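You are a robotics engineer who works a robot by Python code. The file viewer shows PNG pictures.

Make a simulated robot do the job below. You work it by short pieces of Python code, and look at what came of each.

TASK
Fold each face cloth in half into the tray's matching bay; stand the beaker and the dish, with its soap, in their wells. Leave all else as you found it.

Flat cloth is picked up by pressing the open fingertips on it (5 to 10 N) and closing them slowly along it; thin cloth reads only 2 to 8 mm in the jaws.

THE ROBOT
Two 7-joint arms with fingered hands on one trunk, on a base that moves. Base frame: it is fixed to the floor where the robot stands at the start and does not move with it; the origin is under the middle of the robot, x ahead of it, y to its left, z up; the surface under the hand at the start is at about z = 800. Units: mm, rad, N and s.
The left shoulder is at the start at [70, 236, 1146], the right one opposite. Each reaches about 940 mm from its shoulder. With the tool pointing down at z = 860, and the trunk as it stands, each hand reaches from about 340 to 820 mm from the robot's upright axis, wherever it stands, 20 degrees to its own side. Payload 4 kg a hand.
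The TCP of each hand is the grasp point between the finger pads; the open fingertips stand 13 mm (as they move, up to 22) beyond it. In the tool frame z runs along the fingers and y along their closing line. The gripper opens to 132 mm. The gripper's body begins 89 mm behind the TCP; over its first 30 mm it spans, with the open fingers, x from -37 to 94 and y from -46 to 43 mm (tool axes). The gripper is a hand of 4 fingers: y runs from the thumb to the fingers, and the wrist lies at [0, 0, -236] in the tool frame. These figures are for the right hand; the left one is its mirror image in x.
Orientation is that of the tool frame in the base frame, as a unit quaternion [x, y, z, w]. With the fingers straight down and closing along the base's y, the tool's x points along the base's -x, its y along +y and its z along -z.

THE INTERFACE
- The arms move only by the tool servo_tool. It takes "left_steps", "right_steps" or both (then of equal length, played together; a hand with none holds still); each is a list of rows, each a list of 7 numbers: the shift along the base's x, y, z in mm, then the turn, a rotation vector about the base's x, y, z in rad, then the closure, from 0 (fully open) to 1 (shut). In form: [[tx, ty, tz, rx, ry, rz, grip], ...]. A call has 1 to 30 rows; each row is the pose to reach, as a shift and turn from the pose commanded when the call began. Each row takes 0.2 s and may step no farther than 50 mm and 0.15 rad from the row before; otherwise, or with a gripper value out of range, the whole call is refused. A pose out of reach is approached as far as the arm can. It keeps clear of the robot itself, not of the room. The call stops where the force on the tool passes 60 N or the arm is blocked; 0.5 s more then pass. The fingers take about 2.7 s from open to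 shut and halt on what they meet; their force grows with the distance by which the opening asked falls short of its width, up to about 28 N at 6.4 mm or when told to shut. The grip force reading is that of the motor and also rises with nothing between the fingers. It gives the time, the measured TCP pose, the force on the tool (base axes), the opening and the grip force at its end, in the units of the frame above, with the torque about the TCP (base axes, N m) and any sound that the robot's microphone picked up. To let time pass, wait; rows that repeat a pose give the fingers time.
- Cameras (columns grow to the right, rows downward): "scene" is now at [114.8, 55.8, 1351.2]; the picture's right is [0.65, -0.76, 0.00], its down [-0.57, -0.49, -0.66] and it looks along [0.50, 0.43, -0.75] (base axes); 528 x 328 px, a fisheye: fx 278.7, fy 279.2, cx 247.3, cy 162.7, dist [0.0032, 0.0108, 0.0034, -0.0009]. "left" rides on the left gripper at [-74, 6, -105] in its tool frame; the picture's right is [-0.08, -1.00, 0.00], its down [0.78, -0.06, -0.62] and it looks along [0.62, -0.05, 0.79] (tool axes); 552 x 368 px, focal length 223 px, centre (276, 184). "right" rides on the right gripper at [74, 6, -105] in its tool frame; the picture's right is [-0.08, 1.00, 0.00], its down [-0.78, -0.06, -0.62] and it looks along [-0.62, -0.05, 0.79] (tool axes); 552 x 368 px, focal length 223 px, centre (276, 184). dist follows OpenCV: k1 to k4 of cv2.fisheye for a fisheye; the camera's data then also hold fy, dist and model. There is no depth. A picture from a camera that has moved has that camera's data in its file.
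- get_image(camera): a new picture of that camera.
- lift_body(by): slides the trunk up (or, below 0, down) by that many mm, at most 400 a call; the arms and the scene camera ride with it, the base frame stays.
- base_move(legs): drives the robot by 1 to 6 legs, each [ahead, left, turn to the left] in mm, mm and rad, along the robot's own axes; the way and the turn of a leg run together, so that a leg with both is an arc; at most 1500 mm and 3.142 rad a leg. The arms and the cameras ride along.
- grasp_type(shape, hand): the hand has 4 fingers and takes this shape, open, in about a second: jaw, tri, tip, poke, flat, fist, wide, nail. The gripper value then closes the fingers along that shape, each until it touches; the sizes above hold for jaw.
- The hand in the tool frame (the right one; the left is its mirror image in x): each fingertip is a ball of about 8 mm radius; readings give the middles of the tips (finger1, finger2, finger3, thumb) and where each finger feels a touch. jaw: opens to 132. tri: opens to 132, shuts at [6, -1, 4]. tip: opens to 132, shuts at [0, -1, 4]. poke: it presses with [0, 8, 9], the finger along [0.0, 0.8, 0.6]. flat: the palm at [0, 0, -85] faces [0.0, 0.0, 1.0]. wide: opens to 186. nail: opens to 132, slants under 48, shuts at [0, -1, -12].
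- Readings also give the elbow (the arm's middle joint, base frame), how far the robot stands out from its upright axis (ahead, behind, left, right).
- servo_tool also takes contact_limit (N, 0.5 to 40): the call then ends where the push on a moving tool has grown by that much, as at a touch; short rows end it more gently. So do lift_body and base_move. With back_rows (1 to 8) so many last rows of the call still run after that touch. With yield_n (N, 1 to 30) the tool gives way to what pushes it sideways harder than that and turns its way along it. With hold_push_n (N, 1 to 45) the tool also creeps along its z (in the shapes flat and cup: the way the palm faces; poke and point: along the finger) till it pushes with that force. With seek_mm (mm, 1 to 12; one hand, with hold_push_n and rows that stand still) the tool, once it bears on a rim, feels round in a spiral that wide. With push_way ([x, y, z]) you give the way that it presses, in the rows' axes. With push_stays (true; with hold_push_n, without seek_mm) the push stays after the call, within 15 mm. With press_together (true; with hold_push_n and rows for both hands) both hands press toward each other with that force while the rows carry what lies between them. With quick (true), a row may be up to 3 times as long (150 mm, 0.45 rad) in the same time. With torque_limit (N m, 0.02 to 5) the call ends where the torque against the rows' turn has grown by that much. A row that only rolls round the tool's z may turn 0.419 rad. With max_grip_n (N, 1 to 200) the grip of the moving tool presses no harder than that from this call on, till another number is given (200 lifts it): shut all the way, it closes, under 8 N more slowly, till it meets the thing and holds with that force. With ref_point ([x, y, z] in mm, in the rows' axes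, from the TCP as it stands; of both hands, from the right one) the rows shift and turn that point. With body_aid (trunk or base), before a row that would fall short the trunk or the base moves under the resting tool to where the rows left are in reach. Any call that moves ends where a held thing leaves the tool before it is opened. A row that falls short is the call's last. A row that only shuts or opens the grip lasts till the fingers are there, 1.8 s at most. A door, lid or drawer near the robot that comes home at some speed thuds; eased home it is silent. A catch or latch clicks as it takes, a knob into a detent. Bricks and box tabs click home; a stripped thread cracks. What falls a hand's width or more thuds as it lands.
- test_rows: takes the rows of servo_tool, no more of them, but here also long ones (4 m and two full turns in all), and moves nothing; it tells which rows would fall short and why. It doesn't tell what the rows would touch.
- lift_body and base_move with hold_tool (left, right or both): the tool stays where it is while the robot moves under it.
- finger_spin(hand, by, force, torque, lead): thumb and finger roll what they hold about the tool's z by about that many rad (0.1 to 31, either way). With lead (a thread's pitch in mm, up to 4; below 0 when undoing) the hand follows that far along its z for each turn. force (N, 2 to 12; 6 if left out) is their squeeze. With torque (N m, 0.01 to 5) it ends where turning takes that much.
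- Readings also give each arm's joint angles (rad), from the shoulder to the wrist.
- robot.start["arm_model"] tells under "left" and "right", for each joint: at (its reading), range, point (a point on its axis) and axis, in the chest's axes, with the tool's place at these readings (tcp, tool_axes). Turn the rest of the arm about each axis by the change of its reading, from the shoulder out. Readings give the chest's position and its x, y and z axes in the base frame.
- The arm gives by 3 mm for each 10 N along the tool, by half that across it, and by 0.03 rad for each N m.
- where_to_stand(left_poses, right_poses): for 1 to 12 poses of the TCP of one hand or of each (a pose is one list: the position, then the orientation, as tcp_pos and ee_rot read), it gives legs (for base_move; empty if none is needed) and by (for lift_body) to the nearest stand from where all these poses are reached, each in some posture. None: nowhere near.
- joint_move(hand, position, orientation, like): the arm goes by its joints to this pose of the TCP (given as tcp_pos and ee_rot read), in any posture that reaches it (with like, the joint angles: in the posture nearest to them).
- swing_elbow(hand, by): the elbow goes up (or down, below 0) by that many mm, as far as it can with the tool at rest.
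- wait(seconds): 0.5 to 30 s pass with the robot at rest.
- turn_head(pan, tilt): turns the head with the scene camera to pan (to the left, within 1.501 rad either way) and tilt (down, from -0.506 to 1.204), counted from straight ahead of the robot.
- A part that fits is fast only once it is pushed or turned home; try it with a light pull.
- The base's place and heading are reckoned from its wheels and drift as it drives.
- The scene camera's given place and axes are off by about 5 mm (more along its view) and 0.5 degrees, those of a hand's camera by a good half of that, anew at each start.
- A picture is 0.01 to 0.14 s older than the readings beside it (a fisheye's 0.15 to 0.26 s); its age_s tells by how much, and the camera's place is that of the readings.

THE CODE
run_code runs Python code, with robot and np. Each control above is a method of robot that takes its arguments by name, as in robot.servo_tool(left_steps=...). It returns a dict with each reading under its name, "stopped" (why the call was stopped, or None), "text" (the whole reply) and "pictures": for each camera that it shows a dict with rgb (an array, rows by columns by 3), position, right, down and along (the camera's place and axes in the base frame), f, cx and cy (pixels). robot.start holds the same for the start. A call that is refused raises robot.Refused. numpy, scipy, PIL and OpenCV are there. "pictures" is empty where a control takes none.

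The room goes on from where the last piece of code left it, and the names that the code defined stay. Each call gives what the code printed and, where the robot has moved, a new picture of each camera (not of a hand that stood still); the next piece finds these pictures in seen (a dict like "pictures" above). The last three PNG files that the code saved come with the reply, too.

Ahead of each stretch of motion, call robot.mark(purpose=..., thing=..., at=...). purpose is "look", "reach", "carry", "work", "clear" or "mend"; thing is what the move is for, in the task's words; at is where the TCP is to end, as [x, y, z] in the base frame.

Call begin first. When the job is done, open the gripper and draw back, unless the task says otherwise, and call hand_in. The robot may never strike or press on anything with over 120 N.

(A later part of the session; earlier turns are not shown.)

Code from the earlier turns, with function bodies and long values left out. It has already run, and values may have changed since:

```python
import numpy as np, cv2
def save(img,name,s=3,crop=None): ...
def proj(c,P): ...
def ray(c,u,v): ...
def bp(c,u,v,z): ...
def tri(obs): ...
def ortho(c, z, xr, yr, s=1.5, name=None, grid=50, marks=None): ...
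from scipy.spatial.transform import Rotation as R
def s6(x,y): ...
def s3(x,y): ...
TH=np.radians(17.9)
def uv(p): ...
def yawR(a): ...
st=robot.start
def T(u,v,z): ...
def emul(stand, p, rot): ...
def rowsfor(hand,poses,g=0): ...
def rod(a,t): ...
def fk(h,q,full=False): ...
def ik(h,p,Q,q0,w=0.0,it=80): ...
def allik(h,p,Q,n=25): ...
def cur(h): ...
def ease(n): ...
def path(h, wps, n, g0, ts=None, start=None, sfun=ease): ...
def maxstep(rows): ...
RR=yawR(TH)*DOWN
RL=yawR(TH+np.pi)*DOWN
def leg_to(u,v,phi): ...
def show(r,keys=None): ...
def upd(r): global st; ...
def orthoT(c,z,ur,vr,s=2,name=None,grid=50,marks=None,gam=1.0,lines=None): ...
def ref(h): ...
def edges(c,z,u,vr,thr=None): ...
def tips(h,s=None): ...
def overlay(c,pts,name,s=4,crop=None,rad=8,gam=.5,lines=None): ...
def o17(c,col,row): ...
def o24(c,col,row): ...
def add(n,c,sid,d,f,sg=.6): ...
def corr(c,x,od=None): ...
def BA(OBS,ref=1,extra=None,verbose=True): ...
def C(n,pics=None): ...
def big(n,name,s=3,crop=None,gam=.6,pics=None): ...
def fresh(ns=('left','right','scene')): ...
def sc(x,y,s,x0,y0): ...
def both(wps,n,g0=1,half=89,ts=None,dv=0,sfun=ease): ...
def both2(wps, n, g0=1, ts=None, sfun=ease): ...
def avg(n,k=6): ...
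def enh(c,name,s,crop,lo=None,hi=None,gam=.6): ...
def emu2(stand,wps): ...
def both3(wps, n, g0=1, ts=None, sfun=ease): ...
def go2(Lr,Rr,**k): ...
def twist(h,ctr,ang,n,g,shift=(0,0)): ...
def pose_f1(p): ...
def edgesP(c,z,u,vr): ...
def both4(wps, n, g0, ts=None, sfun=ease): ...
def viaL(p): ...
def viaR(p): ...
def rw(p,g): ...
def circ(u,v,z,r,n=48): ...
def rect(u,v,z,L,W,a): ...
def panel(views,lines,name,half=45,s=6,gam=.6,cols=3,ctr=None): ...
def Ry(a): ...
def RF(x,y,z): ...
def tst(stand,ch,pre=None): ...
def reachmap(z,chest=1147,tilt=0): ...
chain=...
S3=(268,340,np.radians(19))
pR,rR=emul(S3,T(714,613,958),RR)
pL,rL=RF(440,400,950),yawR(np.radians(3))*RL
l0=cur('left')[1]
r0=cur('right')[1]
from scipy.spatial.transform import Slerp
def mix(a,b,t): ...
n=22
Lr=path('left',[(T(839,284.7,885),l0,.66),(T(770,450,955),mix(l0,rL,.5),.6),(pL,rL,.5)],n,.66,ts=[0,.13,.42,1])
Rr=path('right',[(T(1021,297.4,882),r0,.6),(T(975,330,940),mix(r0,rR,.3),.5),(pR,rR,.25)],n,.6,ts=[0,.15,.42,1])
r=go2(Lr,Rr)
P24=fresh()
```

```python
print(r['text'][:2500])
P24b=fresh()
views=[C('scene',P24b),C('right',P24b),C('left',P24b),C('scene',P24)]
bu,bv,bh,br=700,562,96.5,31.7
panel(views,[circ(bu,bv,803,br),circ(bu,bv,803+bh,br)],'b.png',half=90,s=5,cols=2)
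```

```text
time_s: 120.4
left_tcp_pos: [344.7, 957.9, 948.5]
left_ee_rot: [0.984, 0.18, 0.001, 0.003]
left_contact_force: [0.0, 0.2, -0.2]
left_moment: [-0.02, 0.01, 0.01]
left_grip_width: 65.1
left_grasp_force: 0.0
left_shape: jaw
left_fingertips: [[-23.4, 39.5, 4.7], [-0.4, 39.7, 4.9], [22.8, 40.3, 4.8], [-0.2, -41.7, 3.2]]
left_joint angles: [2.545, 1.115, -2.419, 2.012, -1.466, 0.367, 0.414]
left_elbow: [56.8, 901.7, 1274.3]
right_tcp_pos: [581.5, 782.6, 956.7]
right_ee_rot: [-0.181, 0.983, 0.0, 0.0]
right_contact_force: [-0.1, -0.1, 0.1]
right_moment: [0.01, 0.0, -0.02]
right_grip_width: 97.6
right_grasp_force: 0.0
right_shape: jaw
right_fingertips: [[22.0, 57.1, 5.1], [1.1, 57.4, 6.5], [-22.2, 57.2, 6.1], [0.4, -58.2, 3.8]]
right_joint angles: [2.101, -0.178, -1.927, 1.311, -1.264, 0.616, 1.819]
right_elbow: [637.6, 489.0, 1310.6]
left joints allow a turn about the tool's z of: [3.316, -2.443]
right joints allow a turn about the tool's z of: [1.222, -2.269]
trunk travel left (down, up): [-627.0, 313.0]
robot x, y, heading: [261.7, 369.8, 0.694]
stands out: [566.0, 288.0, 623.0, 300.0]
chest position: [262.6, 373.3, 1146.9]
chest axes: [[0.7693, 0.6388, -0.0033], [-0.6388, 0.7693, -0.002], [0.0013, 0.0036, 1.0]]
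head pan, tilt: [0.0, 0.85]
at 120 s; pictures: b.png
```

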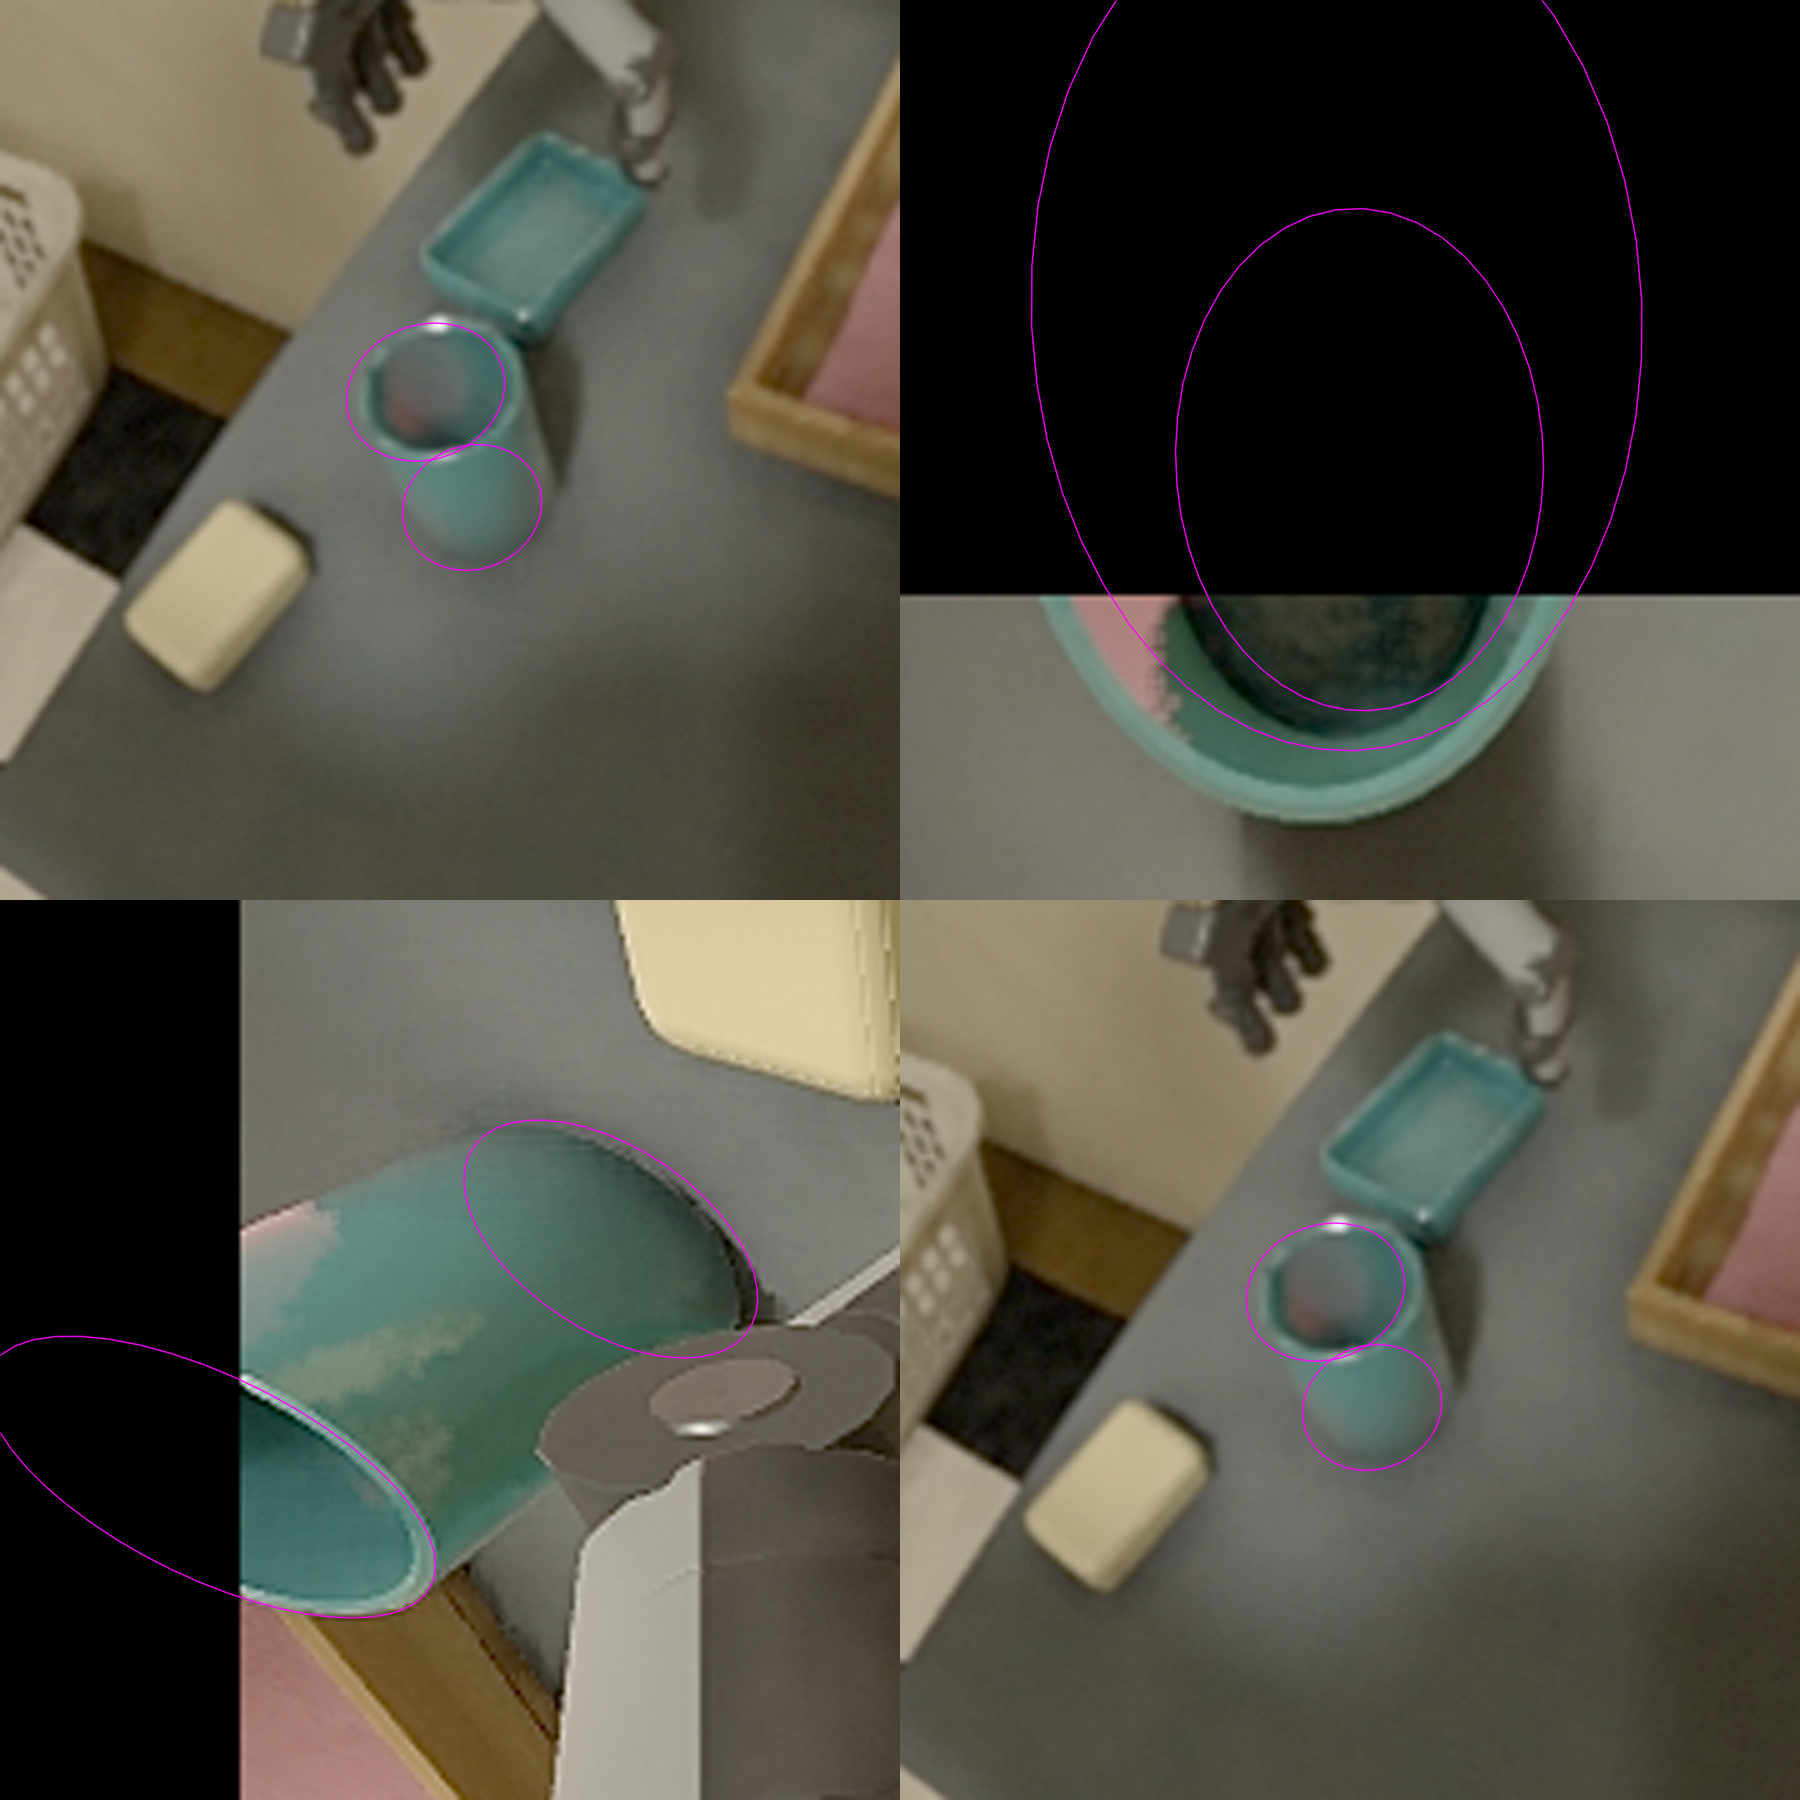

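```python
c=C('scene',P24b)
w=[uv(bp(c,*sc(x,y,3,0,0),0)) for x,y in ((5,905),(105,742))]
print(w)
if min(w[0][1],w[1][1])>1100:
    robot.mark(purpose="reach",thing="beaker",at=[float(x) for x in T(705,558,872)])
    r=upd(robot.base_move(legs=[leg_to(*S3)])); show(r,['force','sound','heading'])
    print(ref('left'),ref('right'),uv(np.r_[st['robot x, y, heading'][:2],0]),np.degrees(st['robot x, y, heading'][2]-TH))
    P25=fresh()
    views=[C('scene',P25),C('right',P25),C('left',P25)]
    bu,bv=705,558
    panel(views,[circ(bu,bv,803,br),circ(bu,bv,803+bh,br)],'b.png',half=90,s=5,cols=2)
```

```text
[array([  35., 1714.,    0.]), array([ 450.8, 1733.2,    0. ])]
stopped: None t 122.2
  left_contact_force [0.5, 0.4, 0.0]
  left_grasp_force 0.1
  right_contact_force [-0.5, -0.5, -0.1]
  right_grasp_force 0.0
  robot x, y, heading [146.6, 409.4, 0.648]
[553.1 862.7 949.6] [713.8 614.5 956.7] [265.3 344.5   0. ] 19.227665124477348
at 122 s; pictures: scene, right, left, b.png
```

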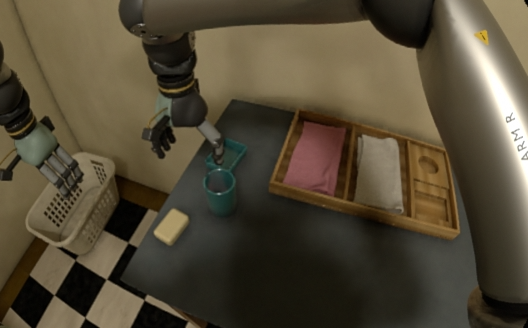

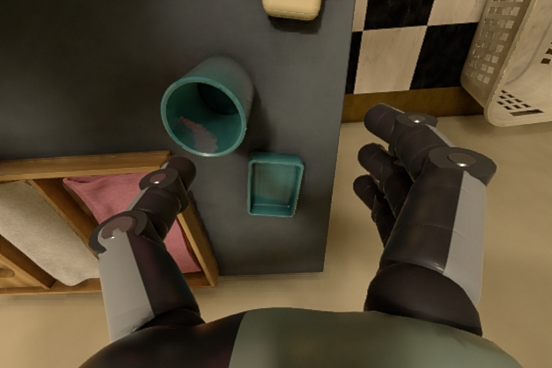

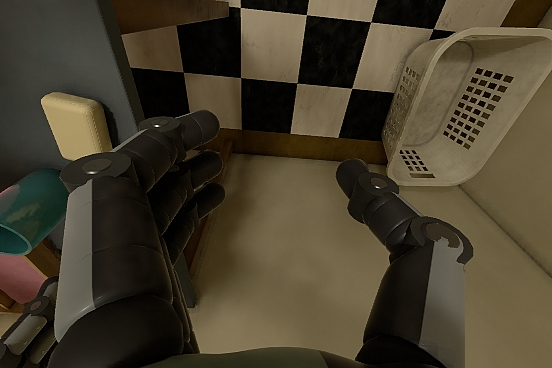

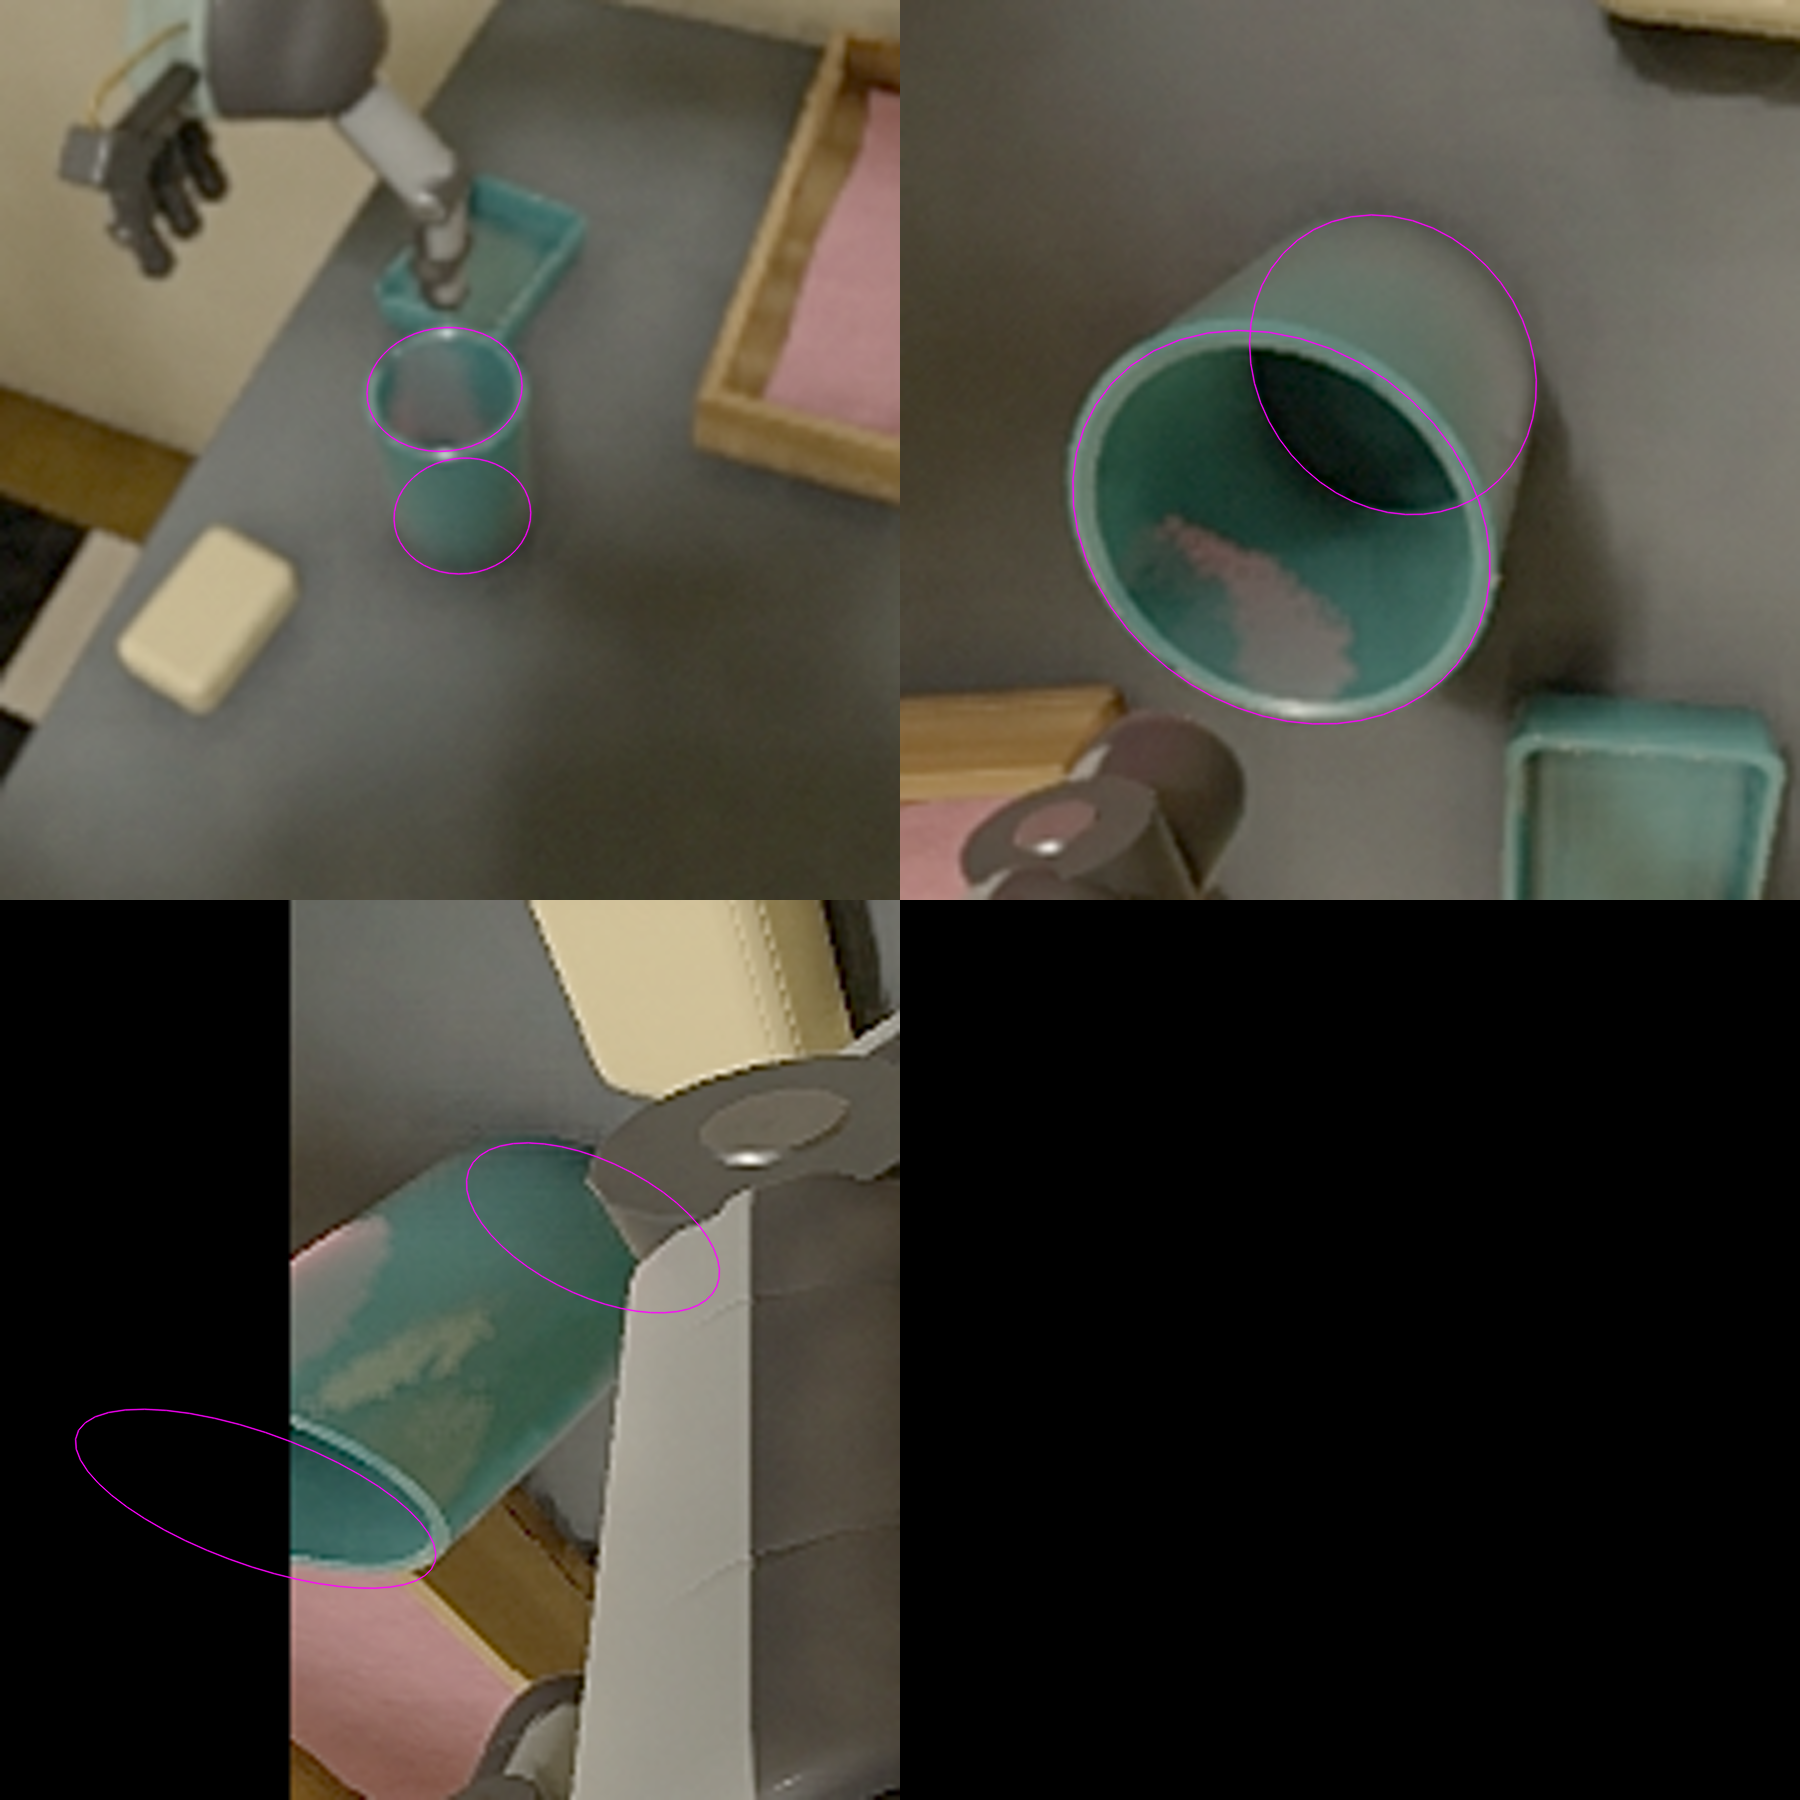

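```python
from scipy.ndimage import map_coordinates, gaussian_filter
from scipy.optimize import least_squares
def samp(c,P,sig=.6):
    q=proj(c,P.reshape(-1,3)); img=c['rgb'].astype(float)
    return np.stack([map_coordinates(gaussian_filter(img[...,k],sig),[q[:,1],q[:,0]],order=1) for k in range(3)],-1).reshape(P.shape)
def fitcirc(c,u,v,z,r,w=2.5,angs=None,sign=0):
    angs=np.radians(np.arange(0,360,10) if angs is None else angs)
    rr=np.arange(r-w,r+w,.1); pts=[]
    for a in angs:
        P=np.array([T(u+x*np.cos(a),v+x*np.sin(a),z) for x in rr]); S=samp(c,P)
        g=np.gradient(S,axis=0); m=np.linalg.norm(g,axis=1) if sign==0 else sign*g.sum(1)
        m=gaussian_filter(m,3); x=rr[np.argmax(m)]; pts.append([u+x*np.cos(a),v+x*np.sin(a)])
    pts=np.array(pts)
    s=least_squares(lambda p:np.hypot(*(pts-p[:2]).T)-p[2],[u,v,r],loss='soft_l1',f_scale=.3)
    return s.x,np.std(s.fun)
c=C('right',P25)
for z in (897,899.5,902):
    print(z,fitcirc(c,704,558,z,32.5,sign=-1),fitcirc(c,704,558,z,29,sign=1))
orthoT(c,899.5,(660,750),(510,605),10,'o.png',10,gam=.6)
orthoT(c,826,(770,910),(540,660),8,'o2.png',10,gam=.6)
```

```text
897 (array([704.86, 557.44,  32.72]), np.float64(0.3284903985506615)) (array([705.01, 557.46,  29.08]), np.float64(0.11333710425714279))
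899.5 (array([703.89, 558.42,  32.28]), np.float64(0.32065486422298484)) (array([704.07, 558.37,  28.66]), np.float64(0.10729717390423504))
902 (array([702.85, 559.31,  31.75]), np.float64(0.2953457495117514)) (array([702.99, 559.36,  28.14]), np.float64(0.12962408655118277))
at 122 s; pictures: o.png, o2.png
```

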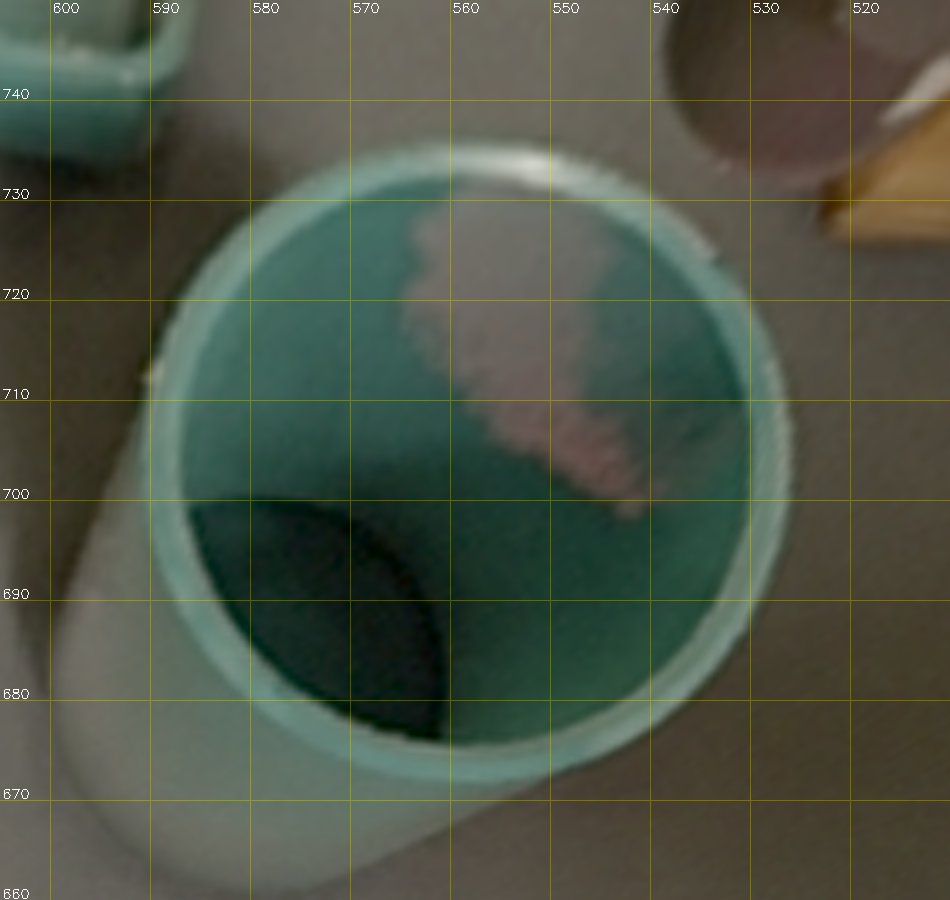

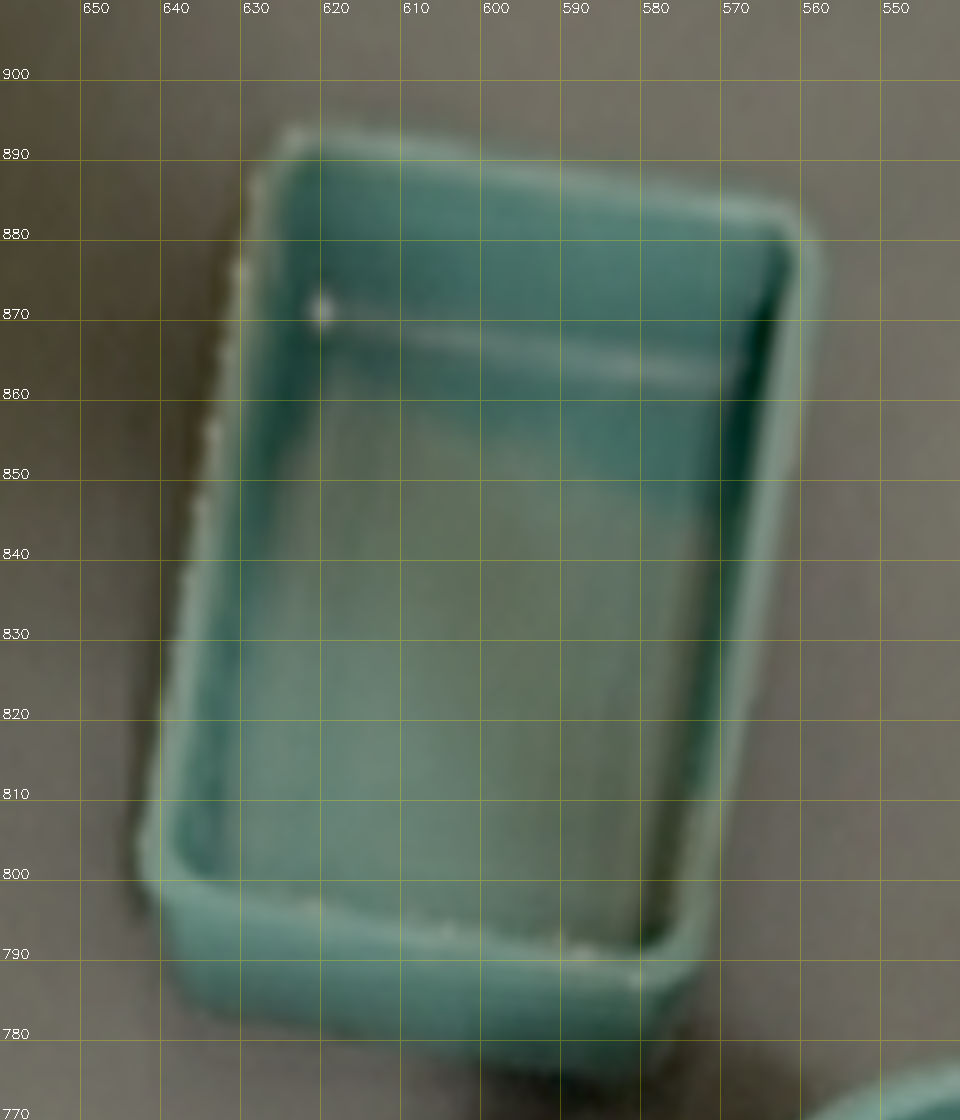

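```python
def go(h,rows,**k):
    t=robot.test_rows(**{h+'_steps':rows})['text']
    if 'fall short' in t: print(t); return None
    r=upd(robot.servo_tool(**{h+'_steps':rows},**k)); print(ref(h)); show(r,[h+'_contact',h+'_mom',h+'_mean',h+'_grip',h+'_grasp',h+'_fingertips',h+'_touch','sound']); return r
pg=T(704,559.4,871)
robot.mark(purpose="reach",thing="beaker",at=[float(x) for x in pg])
rows=path('right',[(T(705,562,930),RR,.27),(T(704,559.4,903),RR,.29),(pg,RR,.32)],9,.25,ts=[0,.48,.7,1])
print([np.round(uv(cur('right')[0]+np.array(x[:3]))) for x in rows])
rows+= [rows[-1][:6]+[1.0]]
r=go('right',rows,max_grip_n=15)
P26=fresh()
```

```text
[array([712., 605., 956.]), array([710., 590., 952.]), array([707., 574., 945.]), array([705., 564., 934.]), array([704., 560., 920.]), array([704., 559., 901.]), array([704., 559., 887.]), array([704., 559., 877.]), array([704., 559., 871.])]
[703.5 561.1 869.9]
stopped: None t 126.4
  right_contact_force [-0.6, 0.2, 0.2]
  right_moment [0.0, -0.01, -0.02]
  right_grip_width 57.4
  right_grasp_force 13.2
  right_fingertips [[23.2, 29.1, 6.4], [0.3, 38.0, 5.1], [-22.8, 31.6, 6.4], [0.1, -43.5, 3.1]]
  right_touch [[17.0, 23.8, 6.2], None, [-20.6, 24.8, 5.9], [0.1, -33.9, 2.4]]
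at 126 s; pictures: scene, right
```

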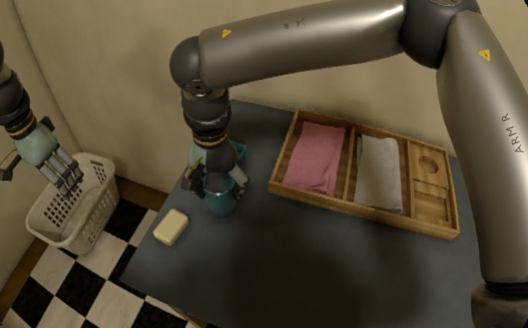

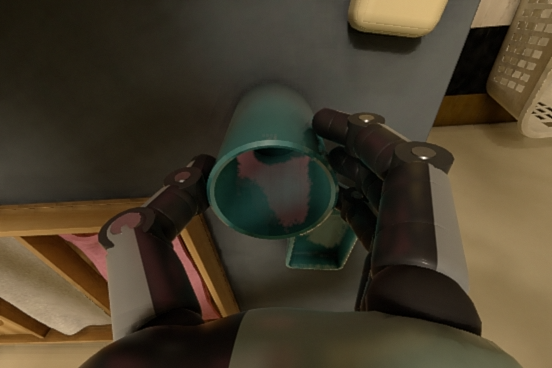

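```python
c=C('right',P26)
for z in (897,899.5,902):
    print(z,fitcirc(c,704,558.4,z,28.6,sign=1))
print(ref('right'),(cur('right')[1]*RR.inv()).as_rotvec())
panel([c],[circ(704,558.4,803,32.2),circ(704,558.4,899.5,32.2),circ(704,558.4,899.5,28.6)],'b.png',half=110,s=5,cols=1)
cs=C('scene',P25)
orthoT(cs,825,(790,1070),(-30,130),5,'o.png',10,gam=.7)
orthoT(C('scene',P24),825,(790,1070),(-30,130),5,'o2.png',10,gam=.7)
```

```text
897 (array([704.28, 558.38,  29.75]), np.float64(1.1746086301142107))
899.5 (array([702.48, 558.65,  28.84]), np.float64(0.8506354560995636))
902 (array([701.71, 558.81,  28.21]), np.float64(1.8514322442876823))
[703.5 561.1 869.9] [0.   0.   0.01]
at 126 s; pictures: b.png, o.png, o2.png
```

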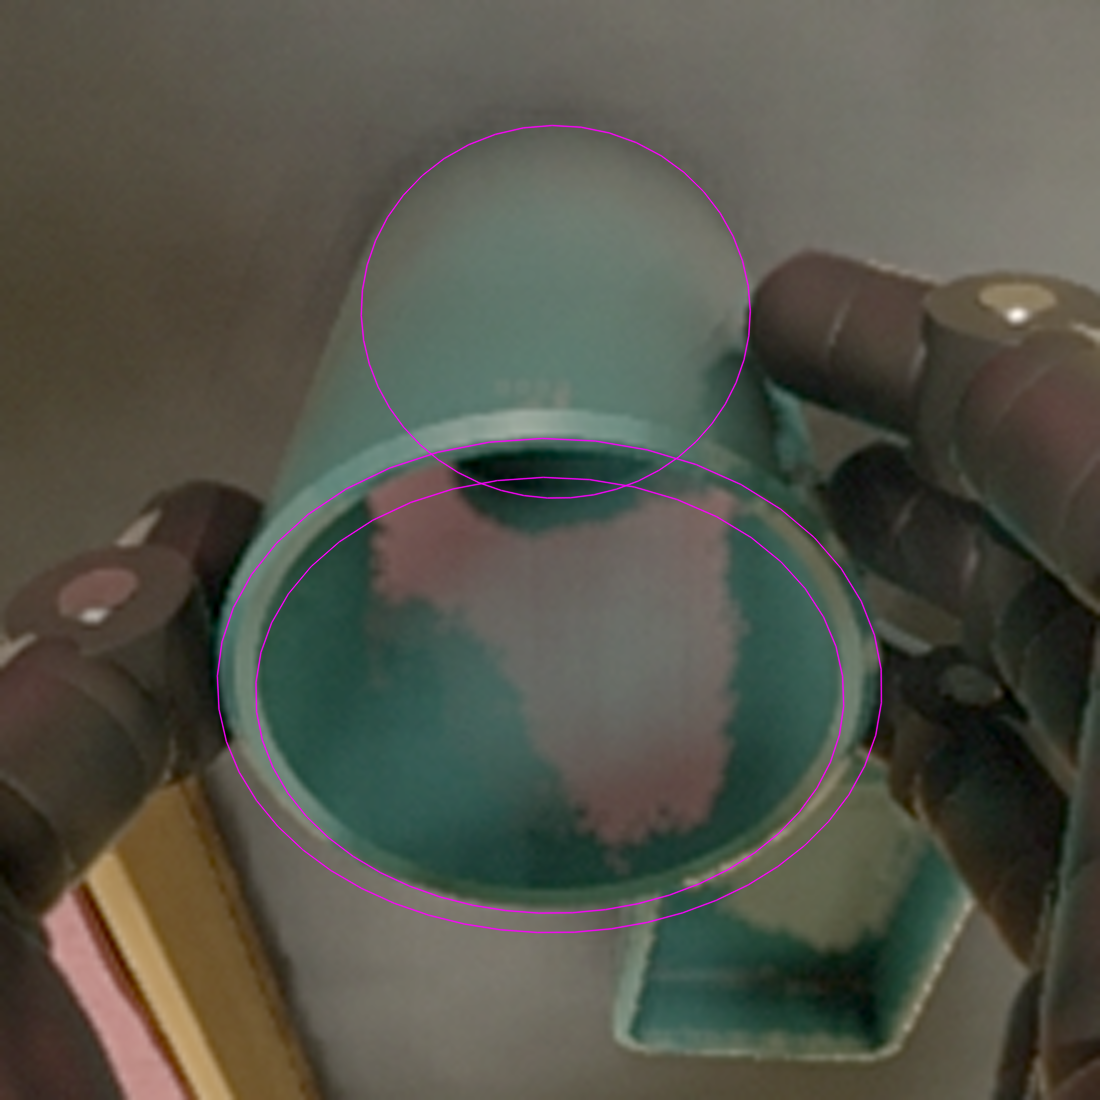

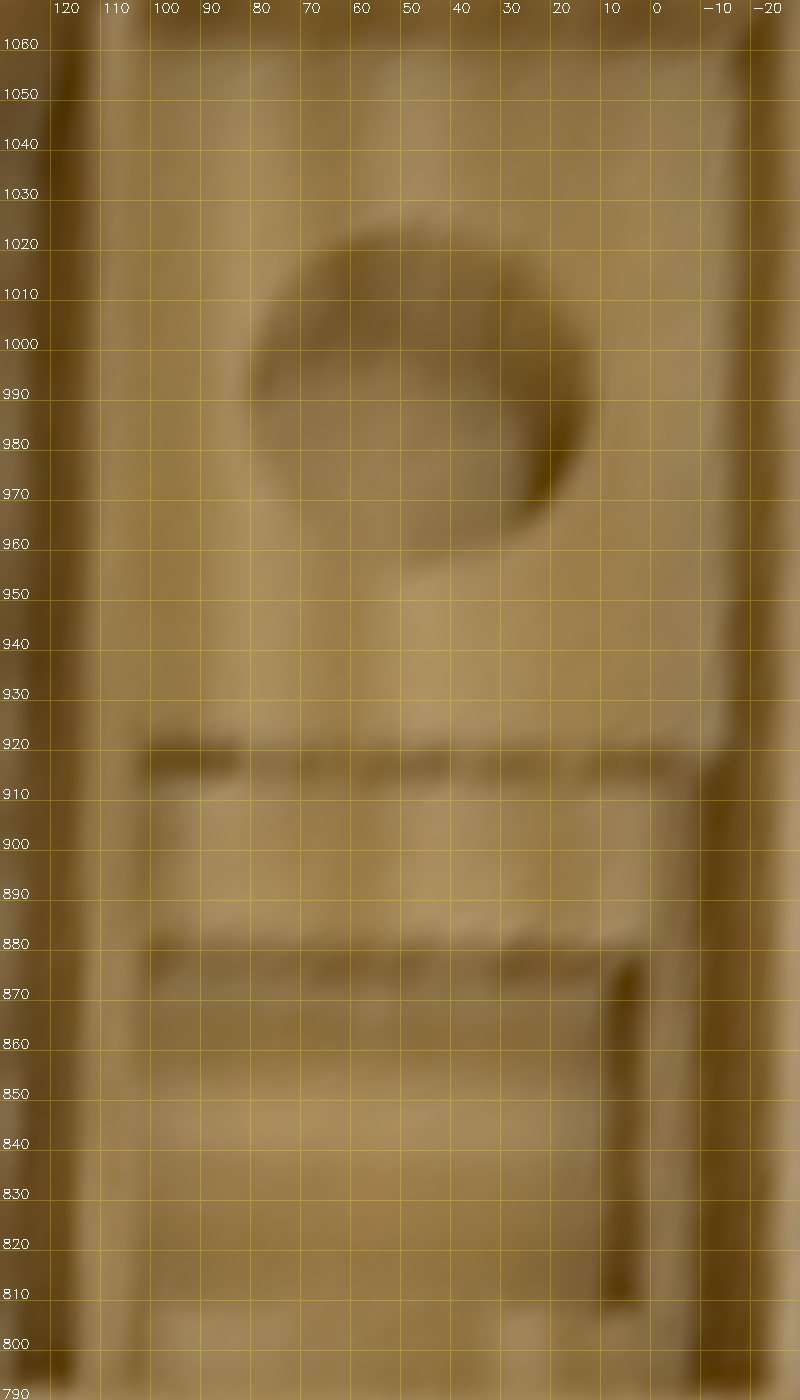

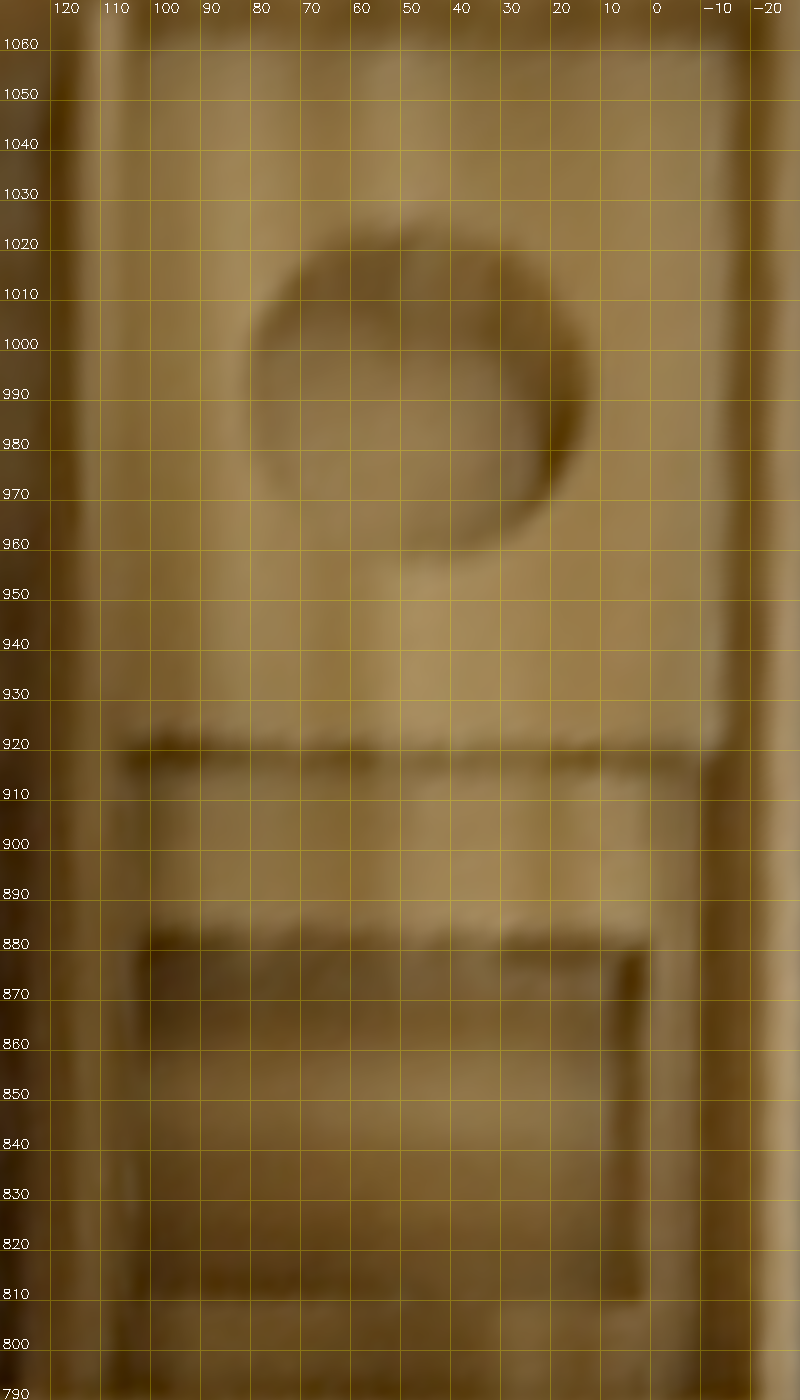

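```python
robot.mark(purpose="carry",thing="beaker",at=[float(x) for x in T(991,49,876)])
rows=path('right',[(T(704,560,905),RR,1),(T(745,500,935),RR,1),(T(880,300,935),RR,1),(T(978,150,925),RR,1)],20,1,ts=[0,.16,.33,.68,1])
print(maxstep(rows),[np.round(uv(cur('right')[0]+np.array(x[:3]))) for x in rows[:9]])
r=go('right',rows)
P27=fresh()
c=C('right',P27)
orthoT(c,825,(900,1070),(-30,130),6,'o.png',10,gam=.7)
overlay(c,tips('right'),'r.png',3,None,8,.6,[circ(991,46.5,825,34.5)])
```

```text
(np.float64(50.66926604702547), np.float64(0.0015717874135457324)) [array([704., 561., 875.]), array([704., 561., 882.]), array([704., 561., 890.]), array([704., 560., 900.]), array([706., 558., 910.]), array([717., 540., 923.]), array([736., 512., 934.]), array([756., 483., 935.]), array([781., 448., 935.])]
Traceback (most recent call last):
  File "code71", line 4, in <module>
    r=go('right',rows)
  File "code69", line 4, in go
    r=upd(robot.servo_tool(**{h+'_steps':rows},**k)); print(ref(h)); show(r,[h+'_contact',h+'_mom',h+'_mean',h+'_grip',h+'_grasp',h+'_fingertips',h+'_touch','sound']); return r
          ~~~~~~~~~~~~~~~~^^^^^^^^^^^^^^^^^^^^^^^^^
Refused: row 11 steps farther than a row can; nothing moved
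at 126 s; pictures: scene
```

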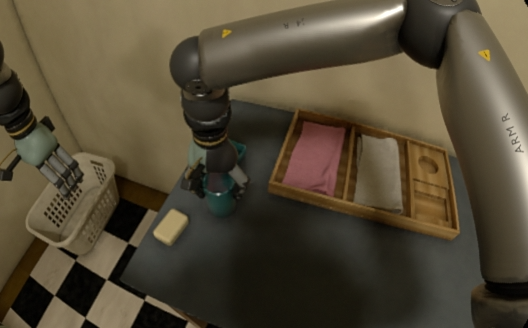

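```python
rows=path('right',[(T(704,560,905),RR,1),(T(745,500,935),RR,1),(T(880,300,935),RR,1),(T(978,150,925),RR,1)],22,1,ts=[0,.14,.31,.68,1])
print(maxstep(rows))
r=go('right',rows)
P27=fresh()
c=C('right',P27)
orthoT(c,825,(900,1070),(-30,130),6,'o.png',10,gam=.7)
overlay(c,tips('right'),'r.png',3,None,8,.6,[circ(991,46.5,825,34.5)])
```

```text
(np.float64(43.14024243625375), np.float64(0.0015616419111906179))
[978.4 149.6 927.4]
stopped: None t 132.0
  right_contact_force [0.0, -0.5, -2.1]
  right_moment [-0.01, 0.0, 0.0]
  right_grip_width 53.9
  right_grasp_force 14.7
  right_fingertips [[23.0, 28.1, 5.5], [-0.5, 37.2, 5.4], [-23.4, 31.5, 5.7], [0.2, -39.9, 2.9]]
  right_touch [[19.3, 24.6, 4.8], [0.5, 29.9, 5.3], [-20.0, 26.2, 4.3], [0.0, -33.4, 3.4]]
at 132 s; pictures: scene, right, o.png, r.png
```

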